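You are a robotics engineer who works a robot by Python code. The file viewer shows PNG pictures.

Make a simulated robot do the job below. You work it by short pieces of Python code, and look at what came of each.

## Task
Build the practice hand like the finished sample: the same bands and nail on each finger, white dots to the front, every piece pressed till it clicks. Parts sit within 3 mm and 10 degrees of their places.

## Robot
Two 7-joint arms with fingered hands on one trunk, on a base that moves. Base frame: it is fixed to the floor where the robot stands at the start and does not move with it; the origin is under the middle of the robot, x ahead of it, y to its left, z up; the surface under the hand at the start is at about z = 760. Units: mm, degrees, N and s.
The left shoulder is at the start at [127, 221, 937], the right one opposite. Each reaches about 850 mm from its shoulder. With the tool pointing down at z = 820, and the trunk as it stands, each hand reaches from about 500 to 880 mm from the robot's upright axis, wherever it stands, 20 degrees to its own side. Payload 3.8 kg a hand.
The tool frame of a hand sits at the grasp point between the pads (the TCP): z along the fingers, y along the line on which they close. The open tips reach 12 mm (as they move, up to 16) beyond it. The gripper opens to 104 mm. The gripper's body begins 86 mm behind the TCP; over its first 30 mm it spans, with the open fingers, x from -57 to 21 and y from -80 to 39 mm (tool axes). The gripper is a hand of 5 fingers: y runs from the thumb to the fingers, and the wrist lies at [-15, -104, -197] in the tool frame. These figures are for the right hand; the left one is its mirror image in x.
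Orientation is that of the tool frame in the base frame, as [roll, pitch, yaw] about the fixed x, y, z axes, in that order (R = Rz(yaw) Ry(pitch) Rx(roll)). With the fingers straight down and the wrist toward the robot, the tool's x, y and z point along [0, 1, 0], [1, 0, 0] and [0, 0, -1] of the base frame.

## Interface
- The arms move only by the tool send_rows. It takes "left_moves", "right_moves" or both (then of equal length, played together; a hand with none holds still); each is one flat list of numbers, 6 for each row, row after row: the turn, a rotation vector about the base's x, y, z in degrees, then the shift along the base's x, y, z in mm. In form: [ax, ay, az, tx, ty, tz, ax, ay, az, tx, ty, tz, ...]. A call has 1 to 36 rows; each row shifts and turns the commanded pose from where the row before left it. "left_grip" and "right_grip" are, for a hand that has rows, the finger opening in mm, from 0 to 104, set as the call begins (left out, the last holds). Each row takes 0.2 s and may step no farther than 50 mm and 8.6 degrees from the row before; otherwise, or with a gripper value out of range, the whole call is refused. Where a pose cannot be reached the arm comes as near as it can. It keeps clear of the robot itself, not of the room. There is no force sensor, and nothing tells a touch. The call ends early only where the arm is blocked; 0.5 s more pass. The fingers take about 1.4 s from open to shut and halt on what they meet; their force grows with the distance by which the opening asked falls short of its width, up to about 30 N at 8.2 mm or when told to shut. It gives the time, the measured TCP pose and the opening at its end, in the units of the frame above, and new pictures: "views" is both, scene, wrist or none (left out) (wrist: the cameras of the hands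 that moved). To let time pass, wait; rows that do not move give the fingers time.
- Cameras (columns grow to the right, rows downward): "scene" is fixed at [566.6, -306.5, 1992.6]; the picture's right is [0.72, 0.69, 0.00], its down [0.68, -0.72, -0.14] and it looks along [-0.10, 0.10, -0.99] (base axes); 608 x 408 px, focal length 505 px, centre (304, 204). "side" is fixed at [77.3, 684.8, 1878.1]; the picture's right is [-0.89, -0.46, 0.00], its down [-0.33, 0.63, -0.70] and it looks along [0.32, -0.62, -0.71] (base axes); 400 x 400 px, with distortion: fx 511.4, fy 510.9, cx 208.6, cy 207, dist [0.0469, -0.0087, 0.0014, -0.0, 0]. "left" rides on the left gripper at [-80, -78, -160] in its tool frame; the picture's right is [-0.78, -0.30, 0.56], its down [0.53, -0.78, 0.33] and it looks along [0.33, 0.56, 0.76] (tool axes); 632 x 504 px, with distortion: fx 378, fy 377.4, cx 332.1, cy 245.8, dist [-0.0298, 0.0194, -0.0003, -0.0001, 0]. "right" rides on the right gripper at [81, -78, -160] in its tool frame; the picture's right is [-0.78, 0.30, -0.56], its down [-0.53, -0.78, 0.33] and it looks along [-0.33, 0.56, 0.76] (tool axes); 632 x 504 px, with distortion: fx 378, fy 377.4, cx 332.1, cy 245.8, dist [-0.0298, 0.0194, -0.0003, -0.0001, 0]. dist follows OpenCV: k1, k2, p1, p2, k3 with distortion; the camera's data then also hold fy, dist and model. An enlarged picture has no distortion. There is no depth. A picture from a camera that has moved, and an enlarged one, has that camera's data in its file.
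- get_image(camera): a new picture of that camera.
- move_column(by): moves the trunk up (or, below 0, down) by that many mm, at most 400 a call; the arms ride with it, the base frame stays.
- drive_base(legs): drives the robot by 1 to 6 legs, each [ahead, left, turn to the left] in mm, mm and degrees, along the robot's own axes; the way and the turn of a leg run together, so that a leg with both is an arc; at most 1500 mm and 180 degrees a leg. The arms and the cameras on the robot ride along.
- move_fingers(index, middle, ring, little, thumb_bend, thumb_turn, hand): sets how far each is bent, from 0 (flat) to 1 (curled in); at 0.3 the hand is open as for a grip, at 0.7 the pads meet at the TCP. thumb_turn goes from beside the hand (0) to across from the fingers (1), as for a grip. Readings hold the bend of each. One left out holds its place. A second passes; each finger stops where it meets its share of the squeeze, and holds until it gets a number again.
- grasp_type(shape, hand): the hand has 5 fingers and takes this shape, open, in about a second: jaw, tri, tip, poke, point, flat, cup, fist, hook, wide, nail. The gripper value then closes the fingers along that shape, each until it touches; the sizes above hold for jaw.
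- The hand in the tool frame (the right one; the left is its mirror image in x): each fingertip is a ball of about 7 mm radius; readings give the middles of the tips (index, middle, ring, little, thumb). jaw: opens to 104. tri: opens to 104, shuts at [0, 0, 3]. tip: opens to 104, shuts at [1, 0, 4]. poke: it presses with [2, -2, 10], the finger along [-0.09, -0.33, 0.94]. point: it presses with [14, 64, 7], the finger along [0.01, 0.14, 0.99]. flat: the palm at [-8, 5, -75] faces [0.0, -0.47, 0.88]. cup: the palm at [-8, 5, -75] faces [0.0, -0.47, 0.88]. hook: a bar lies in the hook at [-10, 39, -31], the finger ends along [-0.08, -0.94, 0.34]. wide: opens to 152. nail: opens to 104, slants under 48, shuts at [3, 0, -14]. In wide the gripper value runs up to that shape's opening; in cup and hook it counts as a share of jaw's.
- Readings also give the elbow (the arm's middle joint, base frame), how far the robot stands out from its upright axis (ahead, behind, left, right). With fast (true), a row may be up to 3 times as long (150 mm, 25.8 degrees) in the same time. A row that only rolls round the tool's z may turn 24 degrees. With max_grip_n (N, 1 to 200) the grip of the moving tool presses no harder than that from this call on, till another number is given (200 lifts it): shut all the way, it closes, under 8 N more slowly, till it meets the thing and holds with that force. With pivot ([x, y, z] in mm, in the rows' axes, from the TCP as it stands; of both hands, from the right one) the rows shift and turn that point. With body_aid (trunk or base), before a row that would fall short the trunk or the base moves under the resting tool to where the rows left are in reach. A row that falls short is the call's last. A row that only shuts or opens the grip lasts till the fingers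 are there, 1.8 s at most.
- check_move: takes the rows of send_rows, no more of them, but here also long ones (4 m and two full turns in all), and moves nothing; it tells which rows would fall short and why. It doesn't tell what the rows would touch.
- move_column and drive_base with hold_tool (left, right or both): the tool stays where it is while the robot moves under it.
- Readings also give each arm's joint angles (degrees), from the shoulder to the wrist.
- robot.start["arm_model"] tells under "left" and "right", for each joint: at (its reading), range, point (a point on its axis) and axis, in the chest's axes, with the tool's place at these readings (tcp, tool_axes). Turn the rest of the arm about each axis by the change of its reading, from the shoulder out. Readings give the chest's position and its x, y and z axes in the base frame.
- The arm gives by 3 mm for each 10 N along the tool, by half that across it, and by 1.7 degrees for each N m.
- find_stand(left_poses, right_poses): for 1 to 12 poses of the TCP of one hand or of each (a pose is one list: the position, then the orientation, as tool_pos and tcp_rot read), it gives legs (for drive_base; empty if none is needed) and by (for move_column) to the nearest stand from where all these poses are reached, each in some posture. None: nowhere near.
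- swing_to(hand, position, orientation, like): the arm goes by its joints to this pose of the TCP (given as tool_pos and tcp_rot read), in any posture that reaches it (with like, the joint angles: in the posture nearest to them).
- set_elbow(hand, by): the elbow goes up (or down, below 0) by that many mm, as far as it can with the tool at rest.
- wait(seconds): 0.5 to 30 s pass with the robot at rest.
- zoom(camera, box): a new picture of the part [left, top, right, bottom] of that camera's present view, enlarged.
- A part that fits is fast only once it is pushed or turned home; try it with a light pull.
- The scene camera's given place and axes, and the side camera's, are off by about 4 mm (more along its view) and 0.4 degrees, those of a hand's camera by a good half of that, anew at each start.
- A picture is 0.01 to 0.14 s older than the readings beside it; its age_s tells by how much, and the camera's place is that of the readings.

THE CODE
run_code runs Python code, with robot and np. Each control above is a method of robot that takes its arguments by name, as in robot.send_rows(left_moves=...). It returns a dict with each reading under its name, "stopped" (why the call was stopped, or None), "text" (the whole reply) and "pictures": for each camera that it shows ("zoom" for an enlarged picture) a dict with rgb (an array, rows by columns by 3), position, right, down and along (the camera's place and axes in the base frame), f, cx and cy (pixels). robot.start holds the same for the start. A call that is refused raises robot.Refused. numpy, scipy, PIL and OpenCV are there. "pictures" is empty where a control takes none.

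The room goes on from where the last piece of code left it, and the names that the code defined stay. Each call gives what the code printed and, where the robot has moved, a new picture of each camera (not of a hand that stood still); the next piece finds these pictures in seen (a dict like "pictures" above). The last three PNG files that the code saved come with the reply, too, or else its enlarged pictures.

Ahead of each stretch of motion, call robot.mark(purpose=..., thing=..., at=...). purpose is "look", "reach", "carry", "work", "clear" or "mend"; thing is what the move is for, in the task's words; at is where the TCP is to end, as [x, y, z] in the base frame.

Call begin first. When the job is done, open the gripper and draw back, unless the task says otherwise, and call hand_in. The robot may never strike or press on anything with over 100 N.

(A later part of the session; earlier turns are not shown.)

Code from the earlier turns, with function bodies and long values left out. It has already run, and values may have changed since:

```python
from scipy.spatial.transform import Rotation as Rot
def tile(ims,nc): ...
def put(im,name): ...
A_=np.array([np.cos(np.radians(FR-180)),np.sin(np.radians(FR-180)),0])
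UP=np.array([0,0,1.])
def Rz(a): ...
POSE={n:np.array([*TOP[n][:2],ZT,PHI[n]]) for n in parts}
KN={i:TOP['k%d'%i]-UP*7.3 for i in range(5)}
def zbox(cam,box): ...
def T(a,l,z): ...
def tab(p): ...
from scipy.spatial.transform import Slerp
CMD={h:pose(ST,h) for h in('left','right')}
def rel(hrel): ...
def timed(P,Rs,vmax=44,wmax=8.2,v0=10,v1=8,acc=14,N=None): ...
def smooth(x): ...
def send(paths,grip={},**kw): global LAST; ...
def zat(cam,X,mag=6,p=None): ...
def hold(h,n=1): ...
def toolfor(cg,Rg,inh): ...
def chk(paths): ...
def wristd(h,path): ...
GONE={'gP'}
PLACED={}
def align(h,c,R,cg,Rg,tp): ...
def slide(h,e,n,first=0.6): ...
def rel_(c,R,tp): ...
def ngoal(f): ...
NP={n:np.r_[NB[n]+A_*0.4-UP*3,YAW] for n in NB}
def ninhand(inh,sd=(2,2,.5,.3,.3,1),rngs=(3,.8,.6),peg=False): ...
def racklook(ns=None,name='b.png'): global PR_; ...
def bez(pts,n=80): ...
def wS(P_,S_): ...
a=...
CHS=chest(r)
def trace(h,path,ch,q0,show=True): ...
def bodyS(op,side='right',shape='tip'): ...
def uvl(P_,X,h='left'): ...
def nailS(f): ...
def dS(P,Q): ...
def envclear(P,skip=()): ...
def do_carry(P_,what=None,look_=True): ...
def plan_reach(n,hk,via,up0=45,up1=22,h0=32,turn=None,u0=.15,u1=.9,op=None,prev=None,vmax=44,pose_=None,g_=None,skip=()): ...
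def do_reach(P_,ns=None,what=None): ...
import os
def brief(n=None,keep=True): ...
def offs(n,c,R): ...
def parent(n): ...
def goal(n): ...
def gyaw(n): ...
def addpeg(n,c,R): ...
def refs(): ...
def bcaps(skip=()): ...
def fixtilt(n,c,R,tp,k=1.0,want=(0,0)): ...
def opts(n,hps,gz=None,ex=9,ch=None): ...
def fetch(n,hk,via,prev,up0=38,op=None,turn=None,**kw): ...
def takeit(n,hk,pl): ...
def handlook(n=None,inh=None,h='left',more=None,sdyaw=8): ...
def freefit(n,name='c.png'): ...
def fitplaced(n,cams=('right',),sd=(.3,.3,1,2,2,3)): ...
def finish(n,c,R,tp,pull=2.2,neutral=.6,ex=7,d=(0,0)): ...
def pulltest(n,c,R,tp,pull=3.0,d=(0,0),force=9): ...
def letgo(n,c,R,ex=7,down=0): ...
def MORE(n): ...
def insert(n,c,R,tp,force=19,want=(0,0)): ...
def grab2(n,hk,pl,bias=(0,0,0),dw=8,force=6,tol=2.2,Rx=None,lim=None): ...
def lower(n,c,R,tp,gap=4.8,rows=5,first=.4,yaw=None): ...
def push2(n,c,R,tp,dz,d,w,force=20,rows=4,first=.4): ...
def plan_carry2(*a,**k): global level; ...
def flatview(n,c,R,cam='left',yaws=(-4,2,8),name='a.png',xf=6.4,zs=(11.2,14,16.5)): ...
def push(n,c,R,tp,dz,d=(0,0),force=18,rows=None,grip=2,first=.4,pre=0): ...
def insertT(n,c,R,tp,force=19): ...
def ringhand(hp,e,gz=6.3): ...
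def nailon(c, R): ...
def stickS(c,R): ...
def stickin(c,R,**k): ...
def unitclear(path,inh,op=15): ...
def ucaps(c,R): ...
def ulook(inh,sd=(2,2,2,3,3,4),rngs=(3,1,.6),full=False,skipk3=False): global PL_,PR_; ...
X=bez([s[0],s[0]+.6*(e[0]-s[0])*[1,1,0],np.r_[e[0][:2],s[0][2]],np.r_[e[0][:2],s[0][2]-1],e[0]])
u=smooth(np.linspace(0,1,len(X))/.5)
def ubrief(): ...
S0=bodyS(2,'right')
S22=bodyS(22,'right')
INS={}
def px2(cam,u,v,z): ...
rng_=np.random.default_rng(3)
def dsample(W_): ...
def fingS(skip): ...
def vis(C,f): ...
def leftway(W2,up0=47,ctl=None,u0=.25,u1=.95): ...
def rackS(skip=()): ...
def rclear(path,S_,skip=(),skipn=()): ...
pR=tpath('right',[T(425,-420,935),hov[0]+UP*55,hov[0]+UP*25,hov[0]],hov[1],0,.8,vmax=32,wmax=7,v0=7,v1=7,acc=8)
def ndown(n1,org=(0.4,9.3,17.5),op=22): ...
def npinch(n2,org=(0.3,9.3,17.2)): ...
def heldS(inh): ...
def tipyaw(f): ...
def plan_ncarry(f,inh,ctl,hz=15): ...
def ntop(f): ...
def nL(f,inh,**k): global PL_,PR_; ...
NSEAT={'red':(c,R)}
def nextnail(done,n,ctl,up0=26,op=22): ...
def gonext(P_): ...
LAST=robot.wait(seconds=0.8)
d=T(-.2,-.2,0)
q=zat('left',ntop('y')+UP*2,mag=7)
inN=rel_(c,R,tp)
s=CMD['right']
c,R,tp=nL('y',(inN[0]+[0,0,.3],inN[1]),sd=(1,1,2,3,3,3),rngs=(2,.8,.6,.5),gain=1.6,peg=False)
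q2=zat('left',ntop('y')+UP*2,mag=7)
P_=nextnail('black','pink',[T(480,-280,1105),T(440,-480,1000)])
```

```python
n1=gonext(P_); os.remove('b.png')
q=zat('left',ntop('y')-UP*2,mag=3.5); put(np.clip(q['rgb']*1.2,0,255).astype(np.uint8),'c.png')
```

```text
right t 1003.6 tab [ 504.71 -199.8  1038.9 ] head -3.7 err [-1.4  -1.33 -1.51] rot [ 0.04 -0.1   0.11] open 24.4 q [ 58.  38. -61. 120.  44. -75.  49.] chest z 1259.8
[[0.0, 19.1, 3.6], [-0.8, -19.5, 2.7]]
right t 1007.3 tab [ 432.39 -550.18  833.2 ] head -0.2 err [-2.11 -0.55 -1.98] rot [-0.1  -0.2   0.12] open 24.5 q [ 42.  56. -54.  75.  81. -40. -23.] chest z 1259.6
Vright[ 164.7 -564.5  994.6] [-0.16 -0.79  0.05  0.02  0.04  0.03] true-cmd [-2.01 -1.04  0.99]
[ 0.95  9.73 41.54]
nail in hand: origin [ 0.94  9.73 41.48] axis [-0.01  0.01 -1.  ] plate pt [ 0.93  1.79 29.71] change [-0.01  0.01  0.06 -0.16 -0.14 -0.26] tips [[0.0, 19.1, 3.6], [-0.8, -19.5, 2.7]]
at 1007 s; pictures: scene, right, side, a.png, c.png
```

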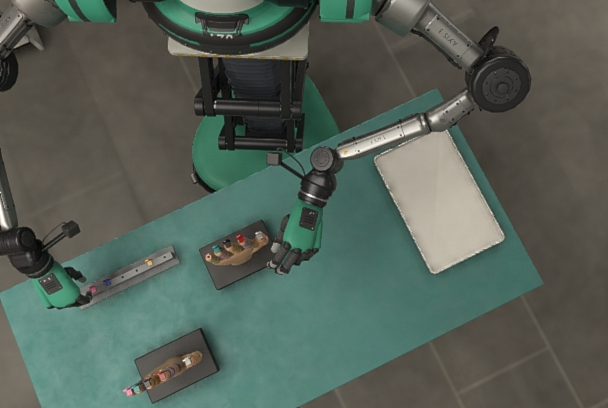

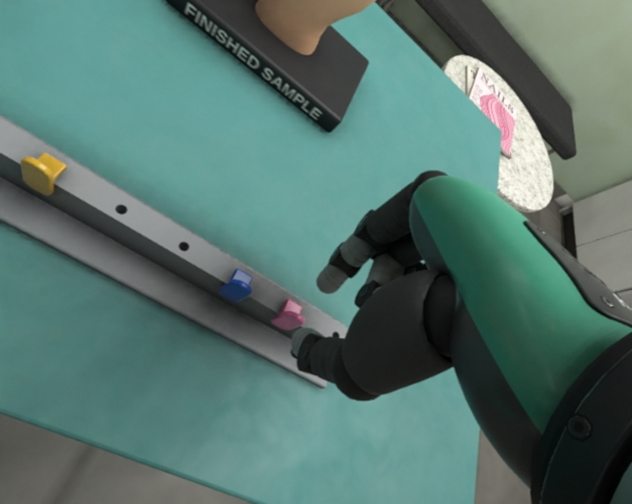

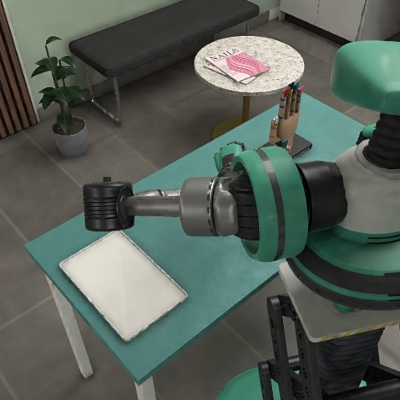

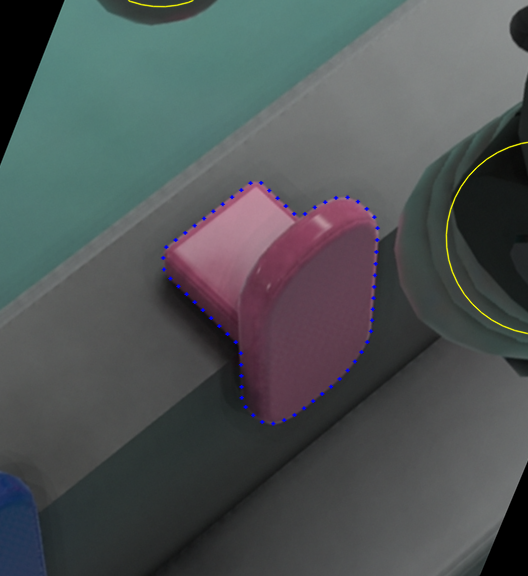

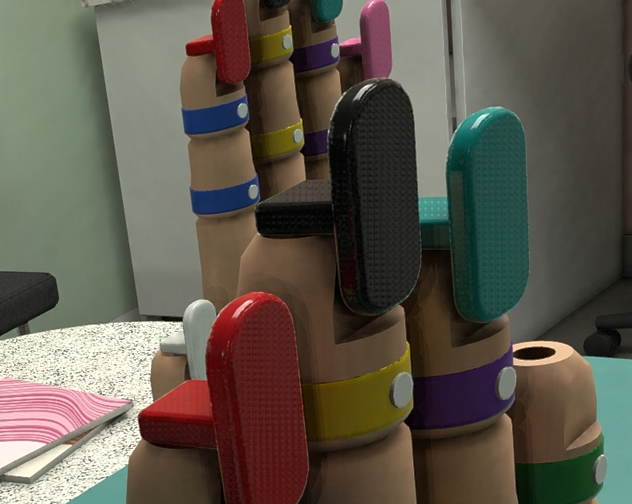

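```python
n2,im2=ndown(n1,org=(0.4,9.5,16.9),op=None); put(im2,'a.png')
tp=racklook(name='b.png'); os.remove('b.png'); n2b=rel_(NP['pink'][:3],Rz(NP['pink'][3]),tp); print(n2b[0])
```

```text
[  0.37   0.49 -24.58] 3
right t 1008.3 tab [ 434.26 -551.18  810.7 ] head -0.2 err [-0.6  -2.05  0.1 ] rot [-0.2  -0.2   0.13] open 24.5 q [ 42.  54. -56.  71.  83. -37. -26.] chest z 1259.4
nail in hand: origin [ 0.69  9.85 16.57] axis [-0.01  0.01 -1.  ] plate pt [0.72 1.86 4.83] change [-0.35 -0.3   0.33 -0.06  0.23 -0.31] tips [[0.0, 19.1, 3.6], [-0.8, -19.5, 2.7]]
Vright[ 166.  -563.9  968.8] [ 0.31  0.09 -0.7  -0.    0.03 -0.02] true-cmd [-2.3  -1.35  0.45]
[ 0.79  9.81 16.38]
at 1008 s; pictures: scene, right, side, a.png
```

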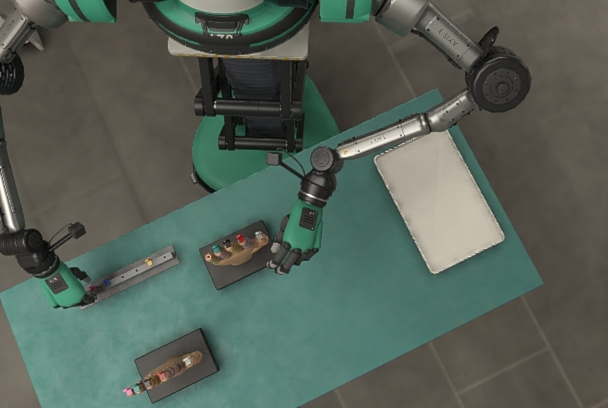

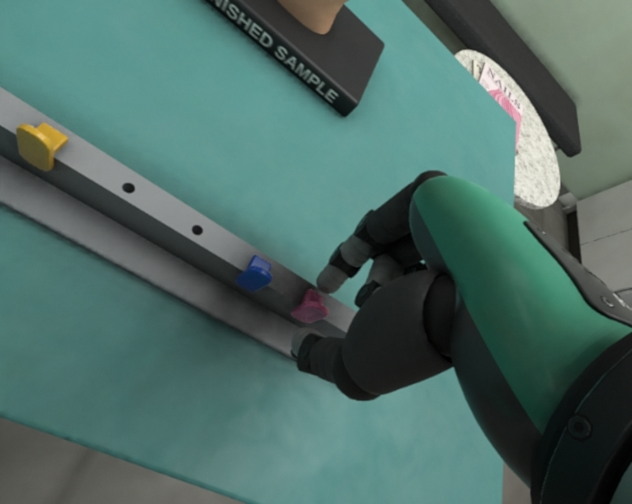

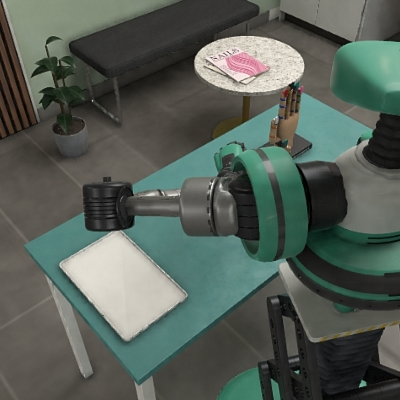

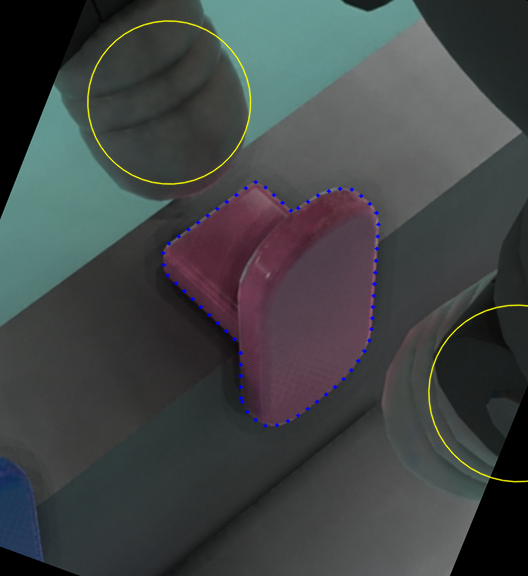

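```python
n2=(np.array([.75,9.83,16.45]),n2[1])
n3,im3=npinch(n2,org=(0.3,9.8,17.1)); qh=zbox('right',[285,272,345,320]); put(np.clip(tile([im3,qh['rgb']],2)*1.7,0,255).astype(np.uint8),'a.png')
```

```text
trim [0.03 0.45 0.65]
right t 1008.6 tab [ 432.94 -549.65  810.  ] head -0.2 err [-1.96 -0.97 -1.25] rot [-0.2  -0.2   0.13] open 24.5 q [ 42.  54. -56.  71.  82. -37. -26.] chest z 1259.4
right t 1011.2 tab [ 433.07 -549.71  810.3 ] head -0.2 err [-1.83 -1.03 -0.95] rot [-0.2  -0.2   0.13] open 1.3 q [ 42.  54. -56.  71.  82. -37. -26.] chest z 1259.4
nail in hand: origin [-0.11  9.17 17.22] axis [ 0.04  0.04 -1.  ] plate pt [-0.13  1.66  5.17] change [ 0.62  0.42 -0.12  2.53 -2.2   3.98] tips [[0.8, 7.8, 3.4], [-0.5, -6.9, 1.9]]
[0.68, 0.99, 1.0, 1.0, 0.71, 1.0]
at 1011 s; pictures: scene, right, side, a.png
```

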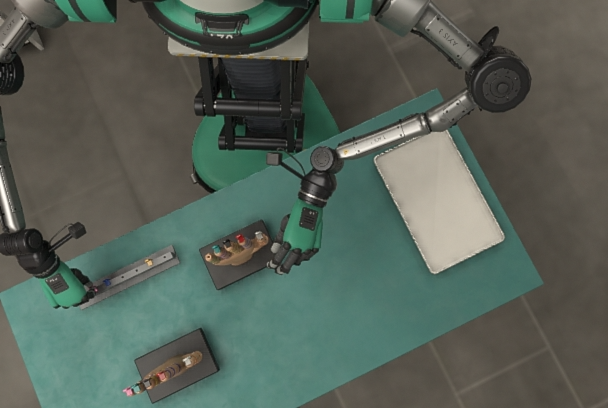

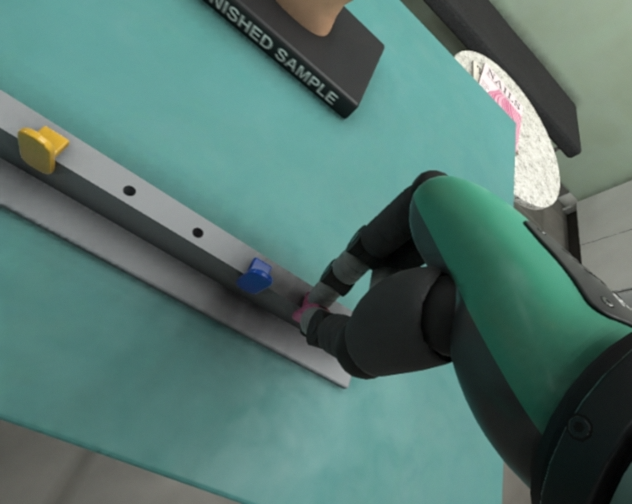

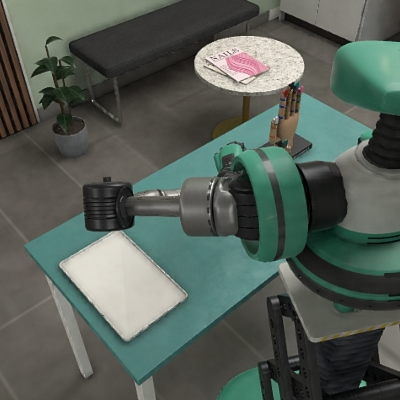

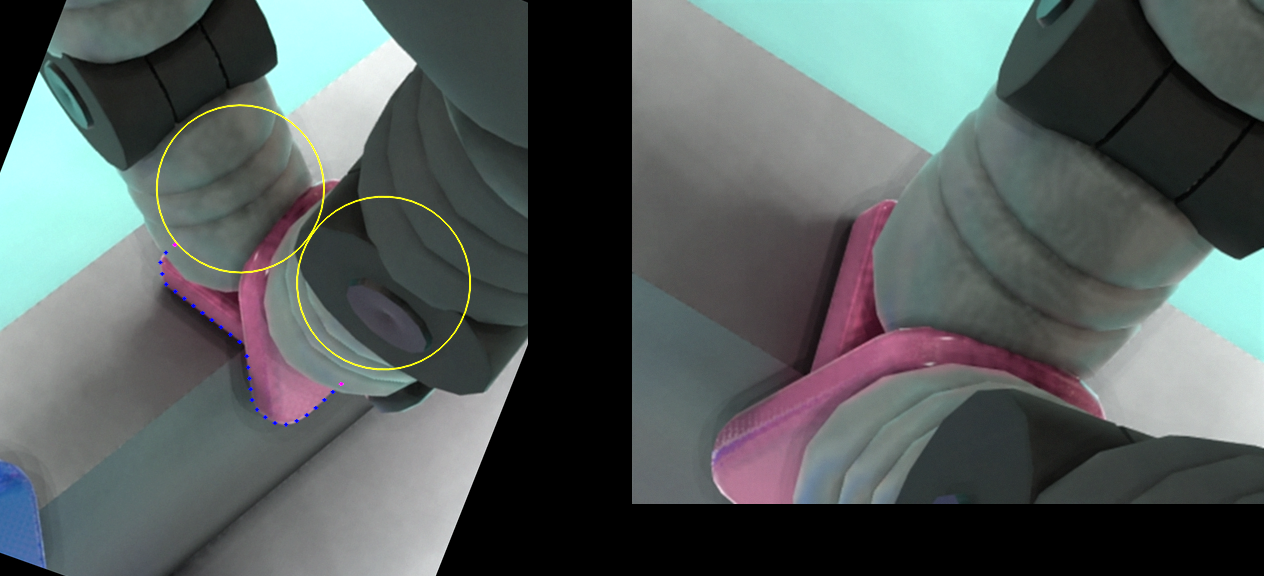

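```python
robot.mark(purpose='carry',thing='pink nail to the little finger',at=[float(x) for x in INS['g'][0]])
s=CMD['right']; send({'right':[(s[0]+UP*z,s[1]) for z in(1.5,4,7.5,12,18,23)]}); GONE.add('pink')
n5,im5=ninhand(n3,sd=(2,2,.7,5,5,5),peg=True); qh=zbox('right',[285,272,345,320]); put(np.clip(tile([im5,qh['rgb']],2)*1.7,0,255).astype(np.uint8),'a.png'); print(LAST['right_bend'])
OFFR=T(-2.4,-1.0,.4)
path,ok=plan_ncarry('g',n5,[T(495,-460,900),T(495,-320,1040),T(505,-255,1050)],hz=16)
ts=toolfor(ntop('g')-UP*1,Rz(POSE['gT'][3]),n5); print(envclear(wS(ts,S0),('gT',)),envclear(wS(ts,S22),('gT',)))
```

```text
right t 1012.7 tab [ 432.97 -548.89  833.4 ] head -0.2 err [-1.92 -0.21 -0.85] rot [-0.2  -0.2   0.13] open 1.0 q [ 42.  56. -56.  74.  81. -39. -23.] chest z 1259.4
nail in hand: origin [ 0.07  7.97 17.13] axis [ 0.03  0.1  -0.99] plate pt [-0.06  1.16  4.66] change [ 1.19 -0.25  0.04 -0.69 -3.29  0.16] tips [[1.1, 6.7, 4.4], [-0.1, -7.1, 3.2]]
[0.69, 0.99, 1.0, 1.0, 0.71, 1.0]
[[444.0, -547.0, 826.0], [448.0, -539.0, 838.0], [455.0, -525.0, 852.0], [463.0, -505.0, 868.0], [471.0, -481.0, 886.0], [479.0, -456.0, 904.0], [485.0, -431.0, 923.0], [491.0, -405.0, 940.0], [496.0, -379.0, 958.0], [501.0, -353.0, 975.0], [505.0, -326.0, 992.0], [509.0, -302.0, 1006.0], [511.0, -281.0, 1016.0], [513.0, -263.0, 1022.0], [515.0, -249.0, 1020.0], [515.0, -245.0, 1010.0], [515.0, -245.0, 1003.0]]
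['23rack', '23rack', '26rack', '39rack', '58rack', '83rack', '99rim', '99rim', '99rim', '94gT', '69gT', '48gT', '33gT', '27gT', '16pT', '12pT', '6gT']
([50.0, 40.0, -55.0, 119.0, 39.0, -73.0, 38.0], [-47.0, -442.0, 1113.0])
(np.float64(7.759021848682579), 'pT') (np.float64(9.813081660488304), 'pT')
at 1013 s; pictures: scene, right, side, a.png
```

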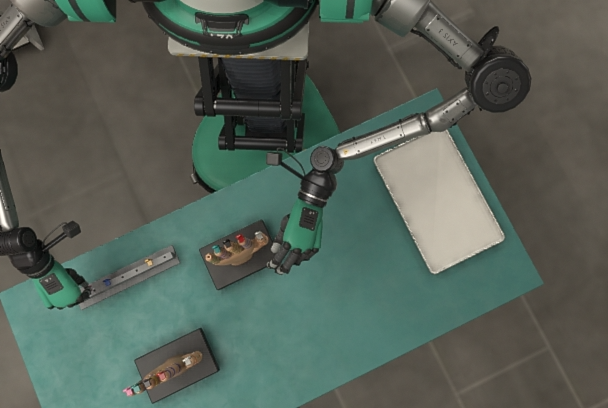

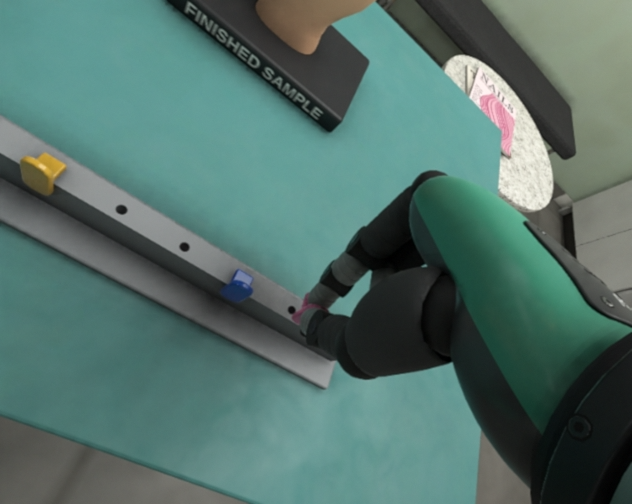

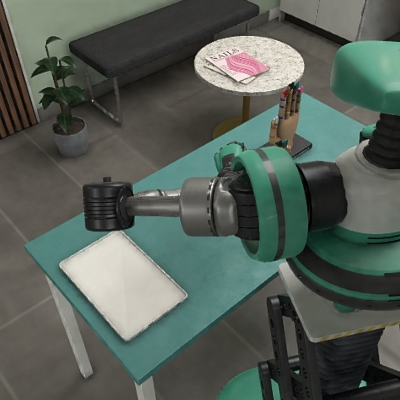

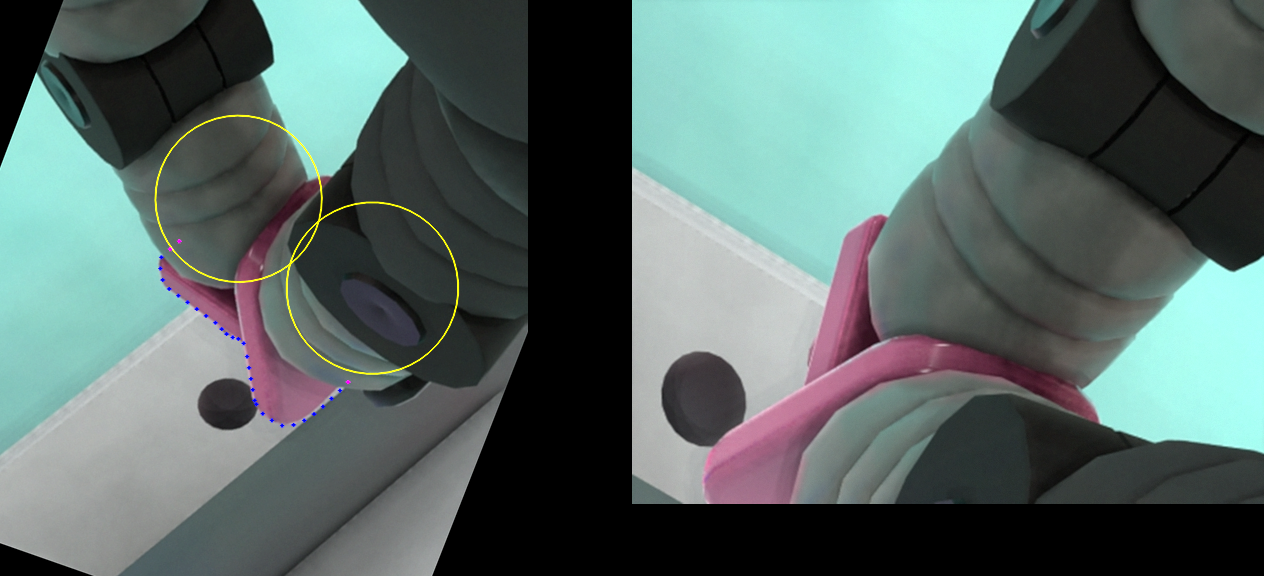

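```python
assert ok
send(dict(right=path))
n8,im8=ninhand(n5,sd=(2,2,.7,5,5,5),peg=True,rngs=(2,.8,.6))
c,R,tp=nL('g',n8,sd=(1.5,1.5,1.5,4,4,4),rngs=(2.5,.8,.6,.5),gain=1.4)
```

```text
right t 1016.4 tab [ 504.09 -246.53 1018.8 ] head -0.7 err [-1.21 -1.43 -0.31] rot [-0.14  0.14  0.21] open 1.0 q [ 55.  42. -60. 119.  42. -71.  40.] chest z 1259.5
nail in hand: origin [ 0.05  8.09 17.41] axis [ 0.03  0.09 -1.  ] plate pt [0.03 1.12 5.04] change [-0.15  0.02 -0.27  0.37  0.73 -0.31] tips [[1.1, 6.7, 4.4], [-0.1, -7.1, 3.2]]
Vright[ 325.  -302.7 1171.2] [ 0.25  0.73 -0.87  0.03  0.11  0.04]
Vleft[ 375.2 -199.2 1072. ] [ 0.25  1.91  0.49  0.08  0.07 -0.12]
>> nail off tip top [ 0.22 -1.07 14.77] peg end [ 0.24 -1.07  7.27] turn [-0.03 -0.12  0.09] vs in-hand [-0.49  0.28 -0.69 -0.53 -0.62  0.43] true-cmd [-2.78 -1.37  0.02] tips [[1.1, 6.7, 4.4], [-0.1, -7.1, 3.2]]
at 1016 s; pictures: scene, right, side, b.png
```

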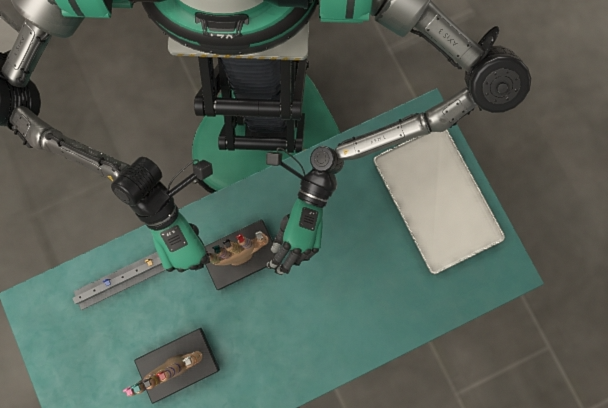

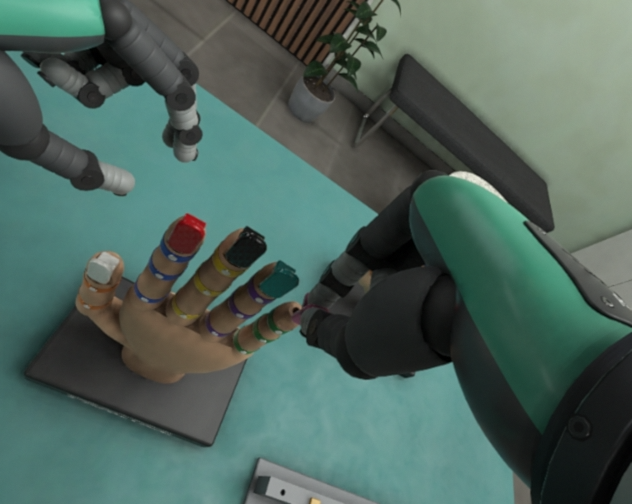

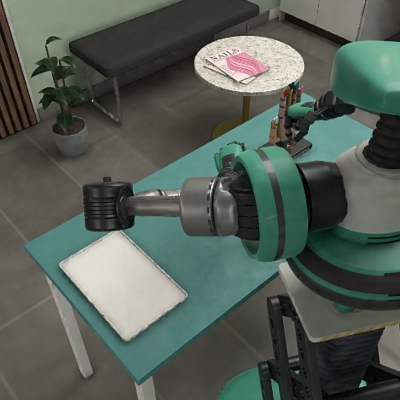

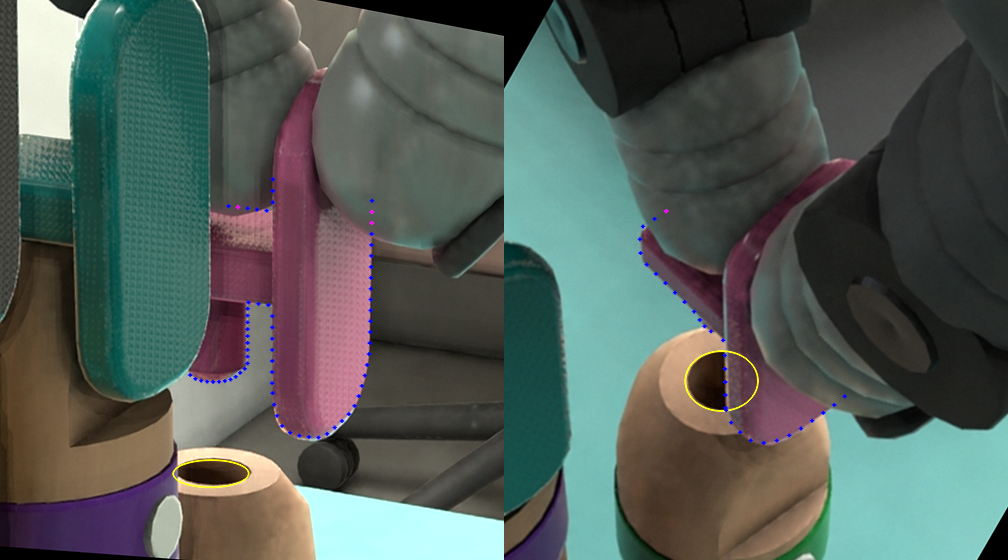

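```python
robot.mark(purpose='work',thing='pink nail (press till it clicks)',at=[float(x) for x in tp[0]+ntop('g')-c])
inN=rel_(c,R,tp); e_=align('right',c,R,ntop('g')+UP*8.8-A_*0.2,Rz(POSE['gT'][3]-.3),tp); print(tab(e_[0]-CMD['right'][0]))
send(dict(right=slide('right',e_,4,0.5))); c,R,tp=nL('g',inN,gain=1.4)
```

```text
[-0.39  1.13 -5.95]
right t 1017.4 tab [ 502.39 -243.75 1012.9 ] head -1.1 err [-2.52  0.23 -0.26] rot [-0.17  0.02  0.19] open 1.0 q [ 54.  42. -60. 119.  40. -71.  41.] chest z 1259.5
Vright[ 325.2 -299.9 1165.6] [ 0.61  0.08 -0.44  0.14  0.07  0.04]
Vleft[ 375.3 -199.2 1072. ] [ 0.12  1.83  0.46  0.07  0.09 -0.1 ]
>> nail off tip top [-0.39  0.63  9.23] peg end [-0.4   0.7   1.73] turn [ 0.53  0.08 -0.31] vs in-hand [-0.01  0.02 -0.13 -0.57 -0.17  0.08] true-cmd [-3.01 -0.69  0.55] tips [[1.1, 6.7, 4.4], [-0.1, -7.1, 3.2]]
at 1017 s; pictures: scene, right, side, b.png
```

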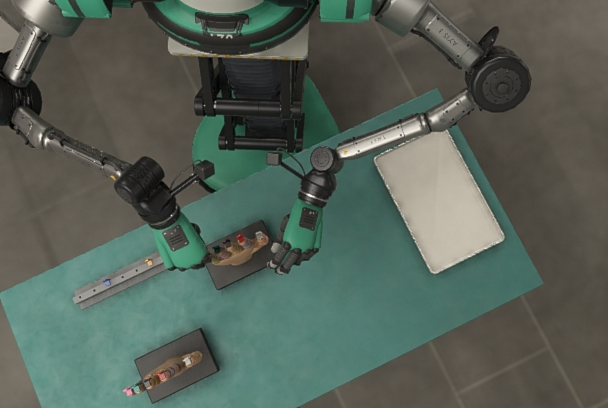

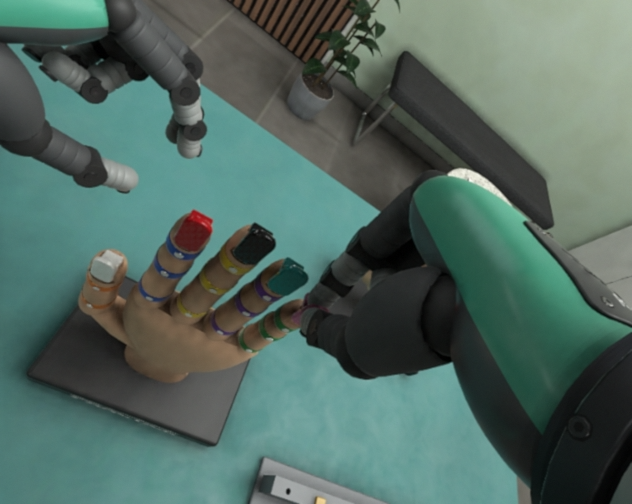

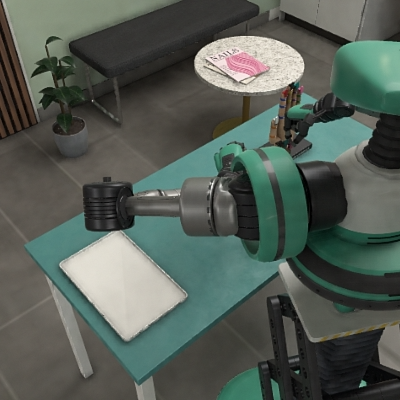

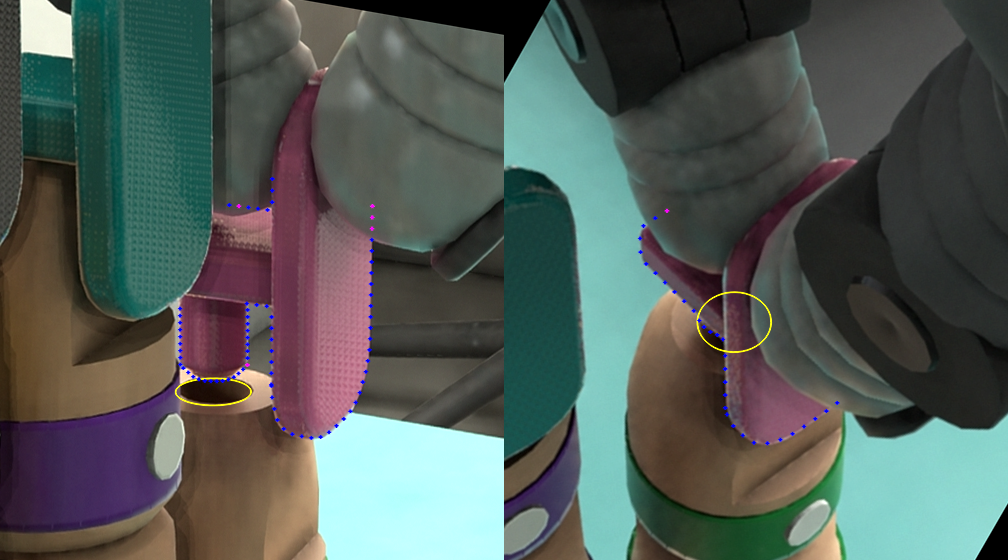

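```python
inN=rel_(c,R,tp); s=CMD['right']; d=T(.3,-.4,0)
send(dict(right=[(s[0]+d+UP*z_,s[1]) for z_ in(-.2,-1.2,-2.8,-4.4)])); c,R,tp=nL('g',inN,gain=1.4)
```

```text
right t 1018.6 tab [ 502.97 -244.71 1007.7 ] head -1.1 err [-2.24 -0.33 -1.06] rot [-0.17  0.02  0.19] open 1.0 q [ 54.  42. -60. 119.  40. -70.  41.] chest z 1259.5
Vleft[ 375.3 -199.1 1072. ] [ 0.19  1.86  0.47  0.09  0.07 -0.12]
Vright[ 325.3 -301.6 1161.2] [-0.29  0.48 -0.22  0.1   0.09  0.07]
>> nail off tip top [ 0.02 -0.46  3.99] peg end [ 0.02 -0.39 -3.51] turn [ 0.55  0.05 -0.36] vs in-hand [-0.05 -0.04 -0.04 -0.03  0.02 -0.05] true-cmd [-2.96 -1.43 -0.25] tips [[1.1, 6.7, 4.4], [-0.1, -7.1, 3.2]]
at 1019 s; pictures: scene, right, side, b.png
```

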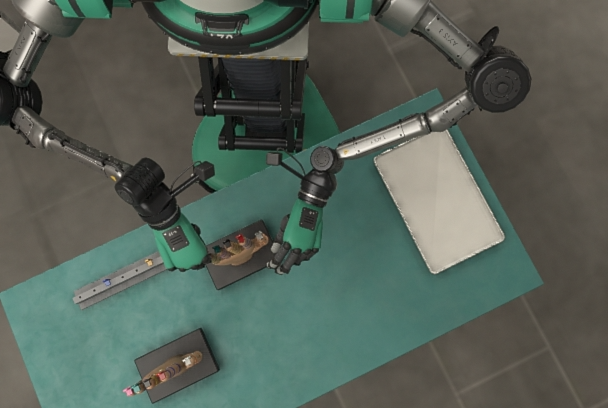

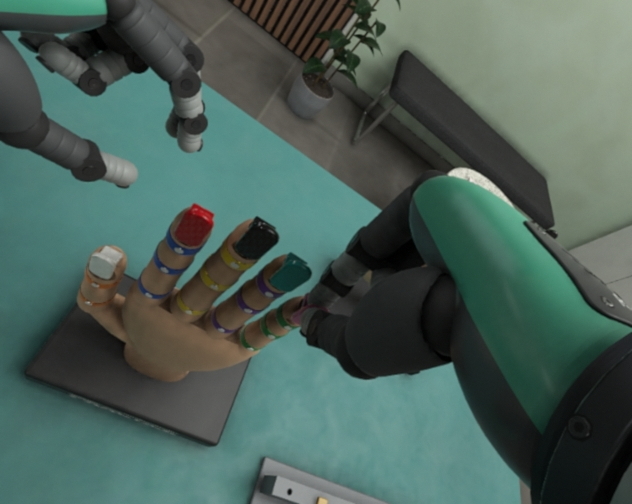

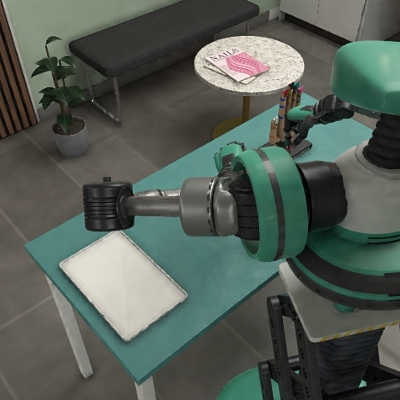

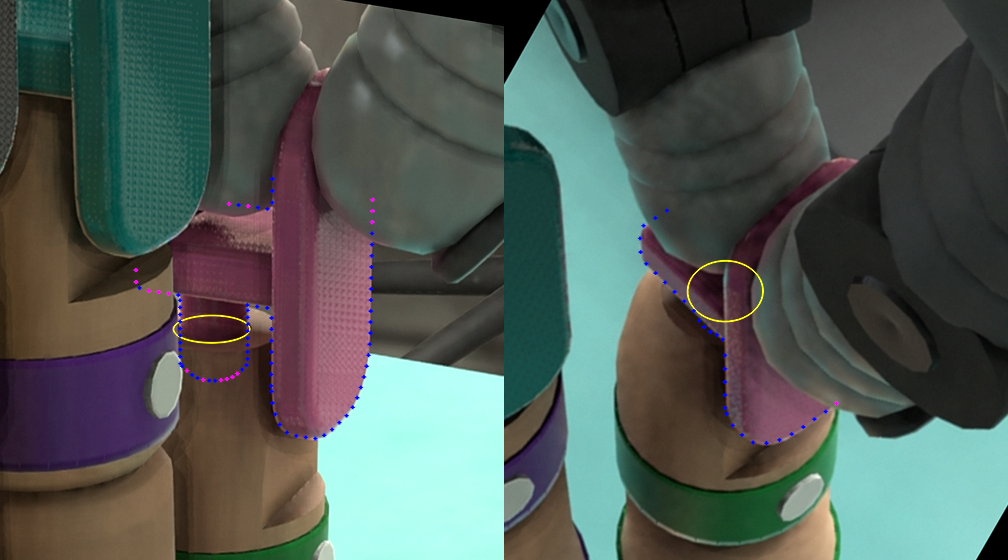

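```python
inN=rel_(c,R,tp); s=CMD['right']; d=T(-.2,.15,0)
send(dict(right=[(s[0]+d+UP*z_,s[1]) for z_ in(-1.5,-3.2,-5,-6.7,-8.3)])); c,R,tp=nL('g',(inN[0]-[0,0,.3],inN[1]),sd=(1,1,2,3,3,3),rngs=(2,.8,.6,.5),gain=1.4,peg=False)
q=zat('left',ntop('g')+UP*2,mag=8); put(np.clip(q['rgb']*1.4,0,255).astype(np.uint8),'a.png'); print(rel_(c,R,tp)[0])
```

```text
right t 1020.1 tab [ 503.74 -245.06 1003.  ] head -1.3 err [-1.27 -0.83  2.54] rot [-0.18 -0.28  0.09] open 2.5 q [ 53.  42. -60. 119.  39. -69.  41.] chest z 1259.5
Vright[ 325.  -301.2 1155.6] [-0.35  0.21 -0.98  0.08  0.15  0.06]
Vleft[ 375.1 -198.7 1072.1] [ 0.15  2.07  0.25  0.15  0.1  -0.14]
>> nail off tip top [-0.17  0.24  0.13] peg end [-0.05  0.18 -7.37] turn [-0.47 -0.9  -0.23] vs in-hand [0.31 0.05 0.35 1.07 0.62 0.12] true-cmd [-2.69 -0.81  3.49] tips [[1.1, 6.7, 4.4], [-0.4, -7.1, 1.9]]
[-0.26  8.3  17.64]
at 1020 s; pictures: scene, right, side, b.png, a.png
```

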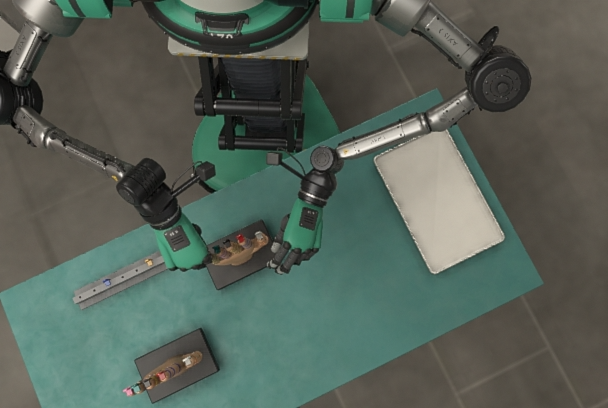

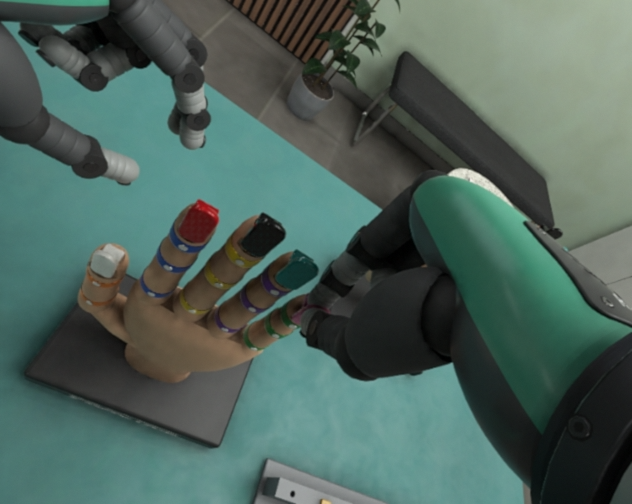

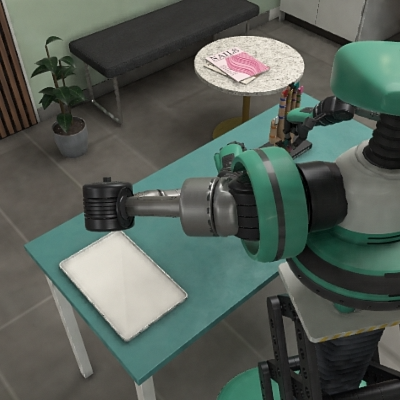

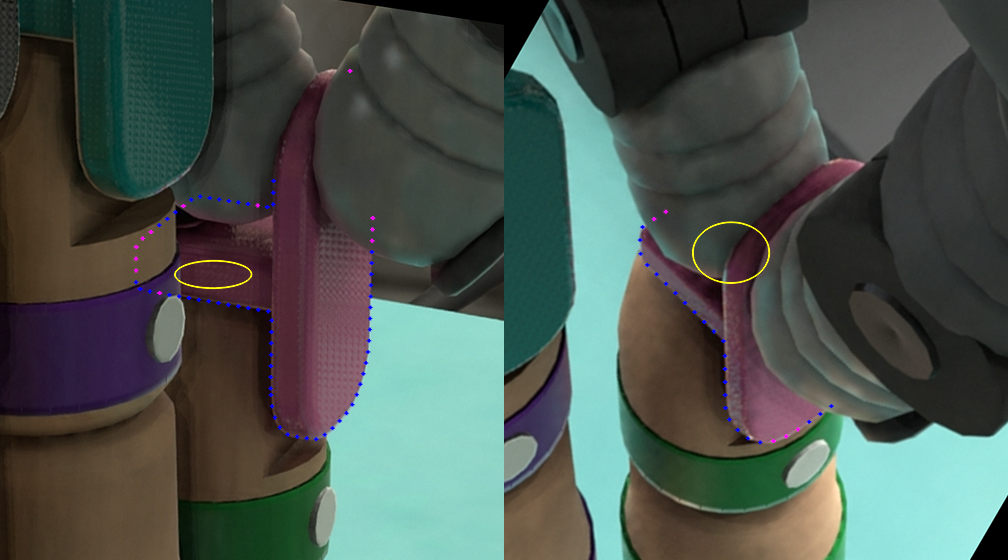

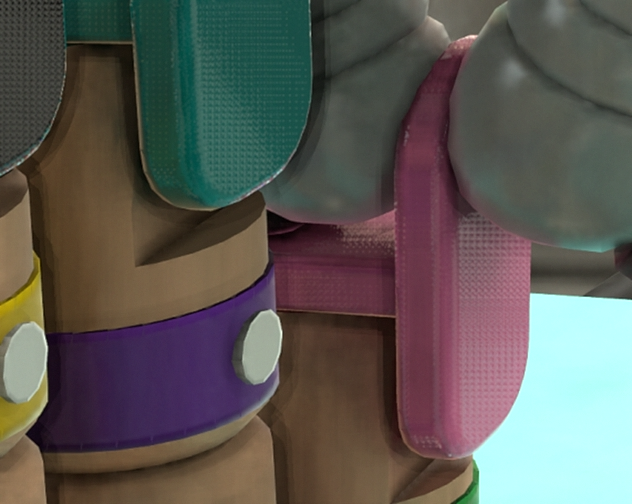

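```python
inN=rel_(c,R,tp); s=CMD['right']
send(dict(right=[(s[0]+T(a_,l_,z_),s[1]) for a_,l_,z_ in((-.1,-.1,-1.8),(-.2,-.2,-3.4),(-.2,-.2,-3.4),(0,-.2,-.3),(.2,-.1,2.4),(.3,-.1,4.6))])); c,R,tp=nL('g',(inN[0]+[0,0,.3],inN[1]),sd=(1,1,2,3,3,3),rngs=(2,.8,.6,.5),gain=1.4,peg=False)
q2=zat('left',ntop('g')+UP*2,mag=8); put(np.clip(tile([q['rgb'],q2['rgb']],2)*1.4,0,255).astype(np.uint8),'a.png'); os.remove('b.png')
```

```text
right t 1021.5 tab [ 503.54 -245.67 1003.4 ] head -1.1 err [-1.77 -1.34 -1.66] rot [-0.17  0.12  0.2 ] open 3.4 q [ 53.  42. -60. 119.  39. -70.  41.] chest z 1259.4
Vleft[ 375.5 -199.2 1072. ] [ 0.48  1.9   0.29  0.09 -0.   -0.13]
Vright[ 324.5 -302.7 1157. ] [-1.39 -0.38  0.06  0.17 -0.01 -0.06]
>> nail off tip top [-0.54 -0.07  0.03] peg end [-0.43  0.   -7.47] turn [ 0.53 -0.85  0.06] vs in-hand [ 0.51 -0.24  0.48 -0.96  0.3   0.19] true-cmd [-2.78 -1.27 -1.32] tips [[0.9, 6.2, 2.2], [0.6, -7.1, 2.2]]
at 1021 s; pictures: scene, side, a.png
```

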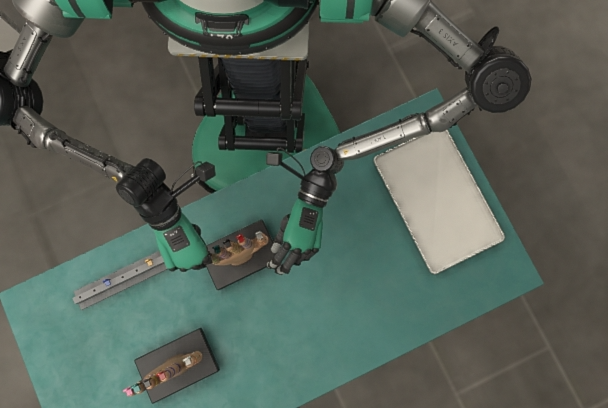

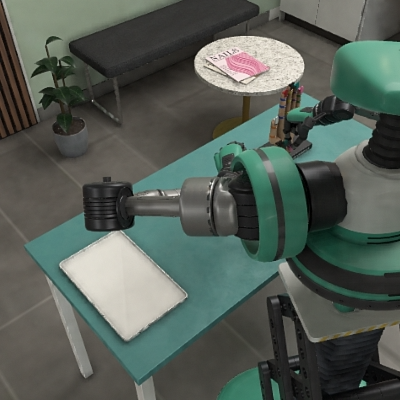

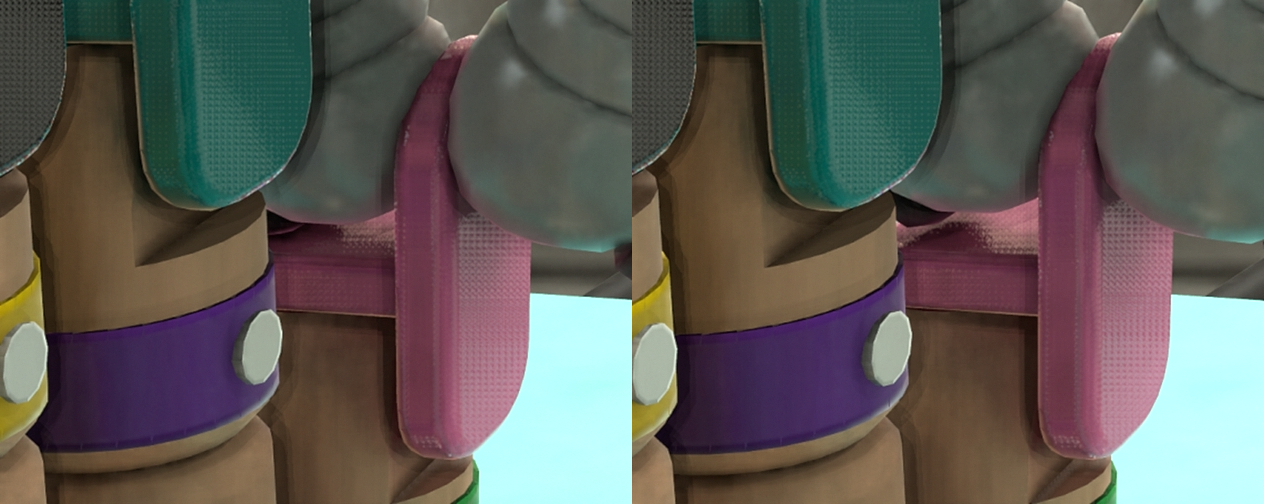

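```python
PLACED['pink']=True; NSEAT['pink']=(c,R); s=CMD['right']
ALLP=[ngoal(f)+UP*17 for f in 'obypg']+[KN[i] for i in range(5)]
best=[]
for k in range(40000):
    p=T(rng_.uniform(380,450),rng_.uniform(-420,-340),rng_.uniform(960,1060)); w=rng_.normal(0,14,2); hd=rng_.uniform(0,40)
    R_=Rot.from_rotvec(np.radians([w[0],w[1],0])).as_matrix()@rel(hd); uv=np.array([uvl((p,R_),X,'right')[0] for X in ALLP])
    if uv[:,0].min()<30 or uv[:,0].max()>275 or uv[:,1].min()<30 or uv[:,1].max()>470: continue
    best.append((np.degrees(Rot.from_matrix(R_@s[1].T).magnitude())+.1*np.linalg.norm(p-s[0]),p,R_,hd,w,uv))
best.sort(key=lambda x:x[0]); S60=bodyS(60,'right')
for b_ in best[:60]:
    if envclear(wS((b_[1],b_[2]),S60))[0]>110: print(round(b_[0]),tab(b_[1]).round(),round(b_[3]),b_[4].round(),b_[5].min(0).round(),b_[5].max(0).round()); HOME=(b_[1],b_[2]); break
a=s[0]+UP*24; X=np.r_[np.linspace(s[0],a,20)[:-1],bez([a,a+T(0,-8,22),a+T(-30,-70,25),HOME[0]])]; d=np.r_[0,np.cumsum(np.linalg.norm(np.diff(X,axis=0),axis=1))]; u=smooth(np.clip((d/d[-1]-.2)/.8,0,1))
pR=timed(X,Slerp([0,1],Rot.from_matrix([s[1],HOME[1]]))(u).as_matrix(),vmax=36,v0=6,v1=8,acc=8); print([tab(x[0]).round().tolist() for x in pR])
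OFFR=T(-2.8,-1,.3); rclear(pR,S22); rclear(pR,S60); print(chk(dict(right=pR)),trace('right',pR,CHS,LAST['right_joint angles'])[-1],wristd('right',pR).round())
```

```text
Traceback (most recent call last):
  File "code702", line 12, in <module>
    a=s[0]+UP*24; X=np.r_[np.linspace(s[0],a,20)[:-1],bez([a,a+T(0,-8,22),a+T(-30,-70,25),HOME[0]])]; d=np.r_[0,np.cumsum(np.linalg.norm(np.diff(X,axis=0),axis=1))]; u=smooth(np.clip((d/d[-1]-.2)/.8,0,1))
                                                                                          ^^^^
NameError: name 'HOME' is not defined
at 1021 s; pictures: none, as the robot has not moved
```

```python
best=[]
for k in range(60000):
    p=T(rng_.uniform(380,450),rng_.uniform(-450,-370),rng_.uniform(960,1060)); w=rng_.normal(0,14,2); hd=rng_.uniform(0,45)
    R_=Rot.from_rotvec(np.radians([w[0],w[1],0])).as_matrix()@rel(hd); uv=np.array([uvl((p,R_),X,'right')[0] for X in ALLP])
    if uv[:,0].min()<30 or uv[:,0].max()>275 or uv[:,1].min()<30 or uv[:,1].max()>470: continue
    best.append((np.degrees(Rot.from_matrix(R_@s[1].T).magnitude())+.1*np.linalg.norm(p-s[0]),p,R_,hd,w,uv))
best.sort(key=lambda x:x[0]); print(len(best))
def handclear(W_): return dS(W_,np.r_[fingS(None),nailS('y'),nailS('g')])
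for b_ in best[:400]:
    if handclear(wS((b_[1],b_[2]),S60))>110: print(round(b_[0]),tab(b_[1]).round(),round(b_[3]),b_[4].round(),b_[5].min(0).round(),b_[5].max(0).round()); HOME=(b_[1],b_[2]); break
a=s[0]+UP*24; X=np.r_[np.linspace(s[0],a,20)[:-1],bez([a,a+T(0,-8,22),a+T(-30,-70,25),HOME[0]])]; d=np.r_[0,np.cumsum(np.linalg.norm(np.diff(X,axis=0),axis=1))]; u=smooth(np.clip((d/d[-1]-.2)/.8,0,1))
pR=timed(X,Slerp([0,1],Rot.from_matrix([s[1],HOME[1]]))(u).as_matrix(),vmax=36,v0=6,v1=8,acc=8); print([tab(x[0]).round().tolist() for x in pR])
OFFR=T(-2.8,-1,.3); rclear(pR,S22); rclear(pR,S60); print(chk(dict(right=pR)),trace('right',pR,CHS,LAST['right_joint angles'])[-1],wristd('right',pR).round())
```

```text
3411
25 [ 402. -376. 1045.] 3 [  5. -10.] [50. 31.] [190. 201.]
[[505.0, -244.0, 1014.0], [505.0, -244.0, 1029.0], [499.0, -260.0, 1042.0], [486.0, -283.0, 1048.0], [467.0, -309.0, 1050.0], [449.0, -330.0, 1049.0], [433.0, -347.0, 1048.0], [420.0, -360.0, 1047.0], [409.0, -369.0, 1046.0], [402.0, -376.0, 1045.0]]
['7pink', '12pT', '20teal', '36pink', '54pink', '77pink', '98pink', '99rim', '99rim', '99rim']
['19teal', '23teal', '30teal', '43teal', '55pink', '74pink', '93pink', '99rim', '99rim', '99rim']
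True ([30.0, 76.0, -30.0, 125.0, 77.0, -50.0, 13.0], [-214.0, -420.0, 1197.0]) [368. 366. 362. 355. 349. 345. 344. 343. 342. 341.]
at 1021 s; pictures: scene, side
```

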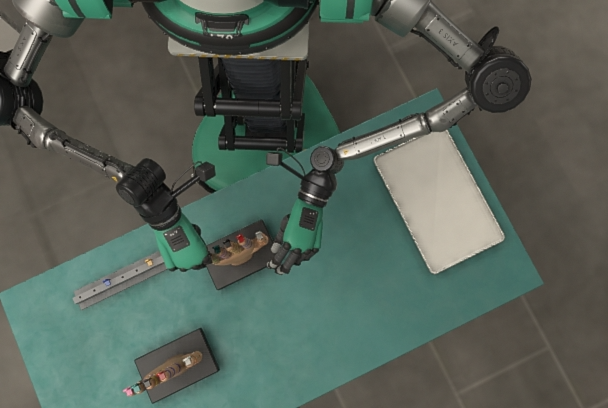

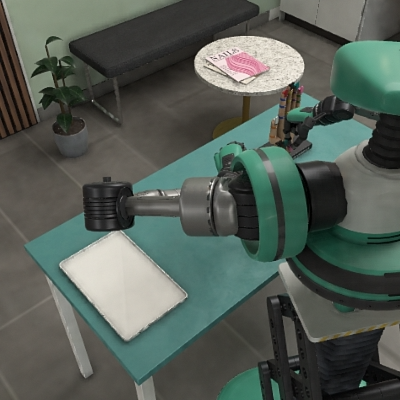

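```python
robot.mark(purpose='clear',thing='pink nail',at=[float(x) for x in HOME[0]])
send(dict(right=hold('right')),dict(right=22)); f=np.array(LAST['right_fingertips'])[[0,4]]; print(f.tolist()); assert f[0,1]-f[1,1]>30
send(dict(right=pR),dict(right=60),max_grip_n=20)
ql=zbox('left',[400,60,632,500]); qr=zbox('right',[10,10,260,260])
put(ql['rgb'],'a.png'); put(qr['rgb'],'b.png')
```

```text
right t 1023.0 tab [ 503.23 -246.54 1003.2 ] head -1.2 err [-2.08 -2.21 -1.86] rot [-0.07  0.02  0.19] open 23.1 q [ 53.  42. -60. 119.  40. -70.  41.] chest z 1259.5
[[0.0, 18.0, 4.0], [-0.1, -18.7, 3.0]]
right t 1025.4 tab [ 400.8  -377.18 1045.  ] head 2.3 err [-1.34 -1.49  0.41] rot [-0.11 -0.24 -0.22] open 58.3 q [ 44.  80. -45. 125.  79. -46.  14.] chest z 1259.0
at 1025 s; pictures: scene, right, side, a.png, b.png
```

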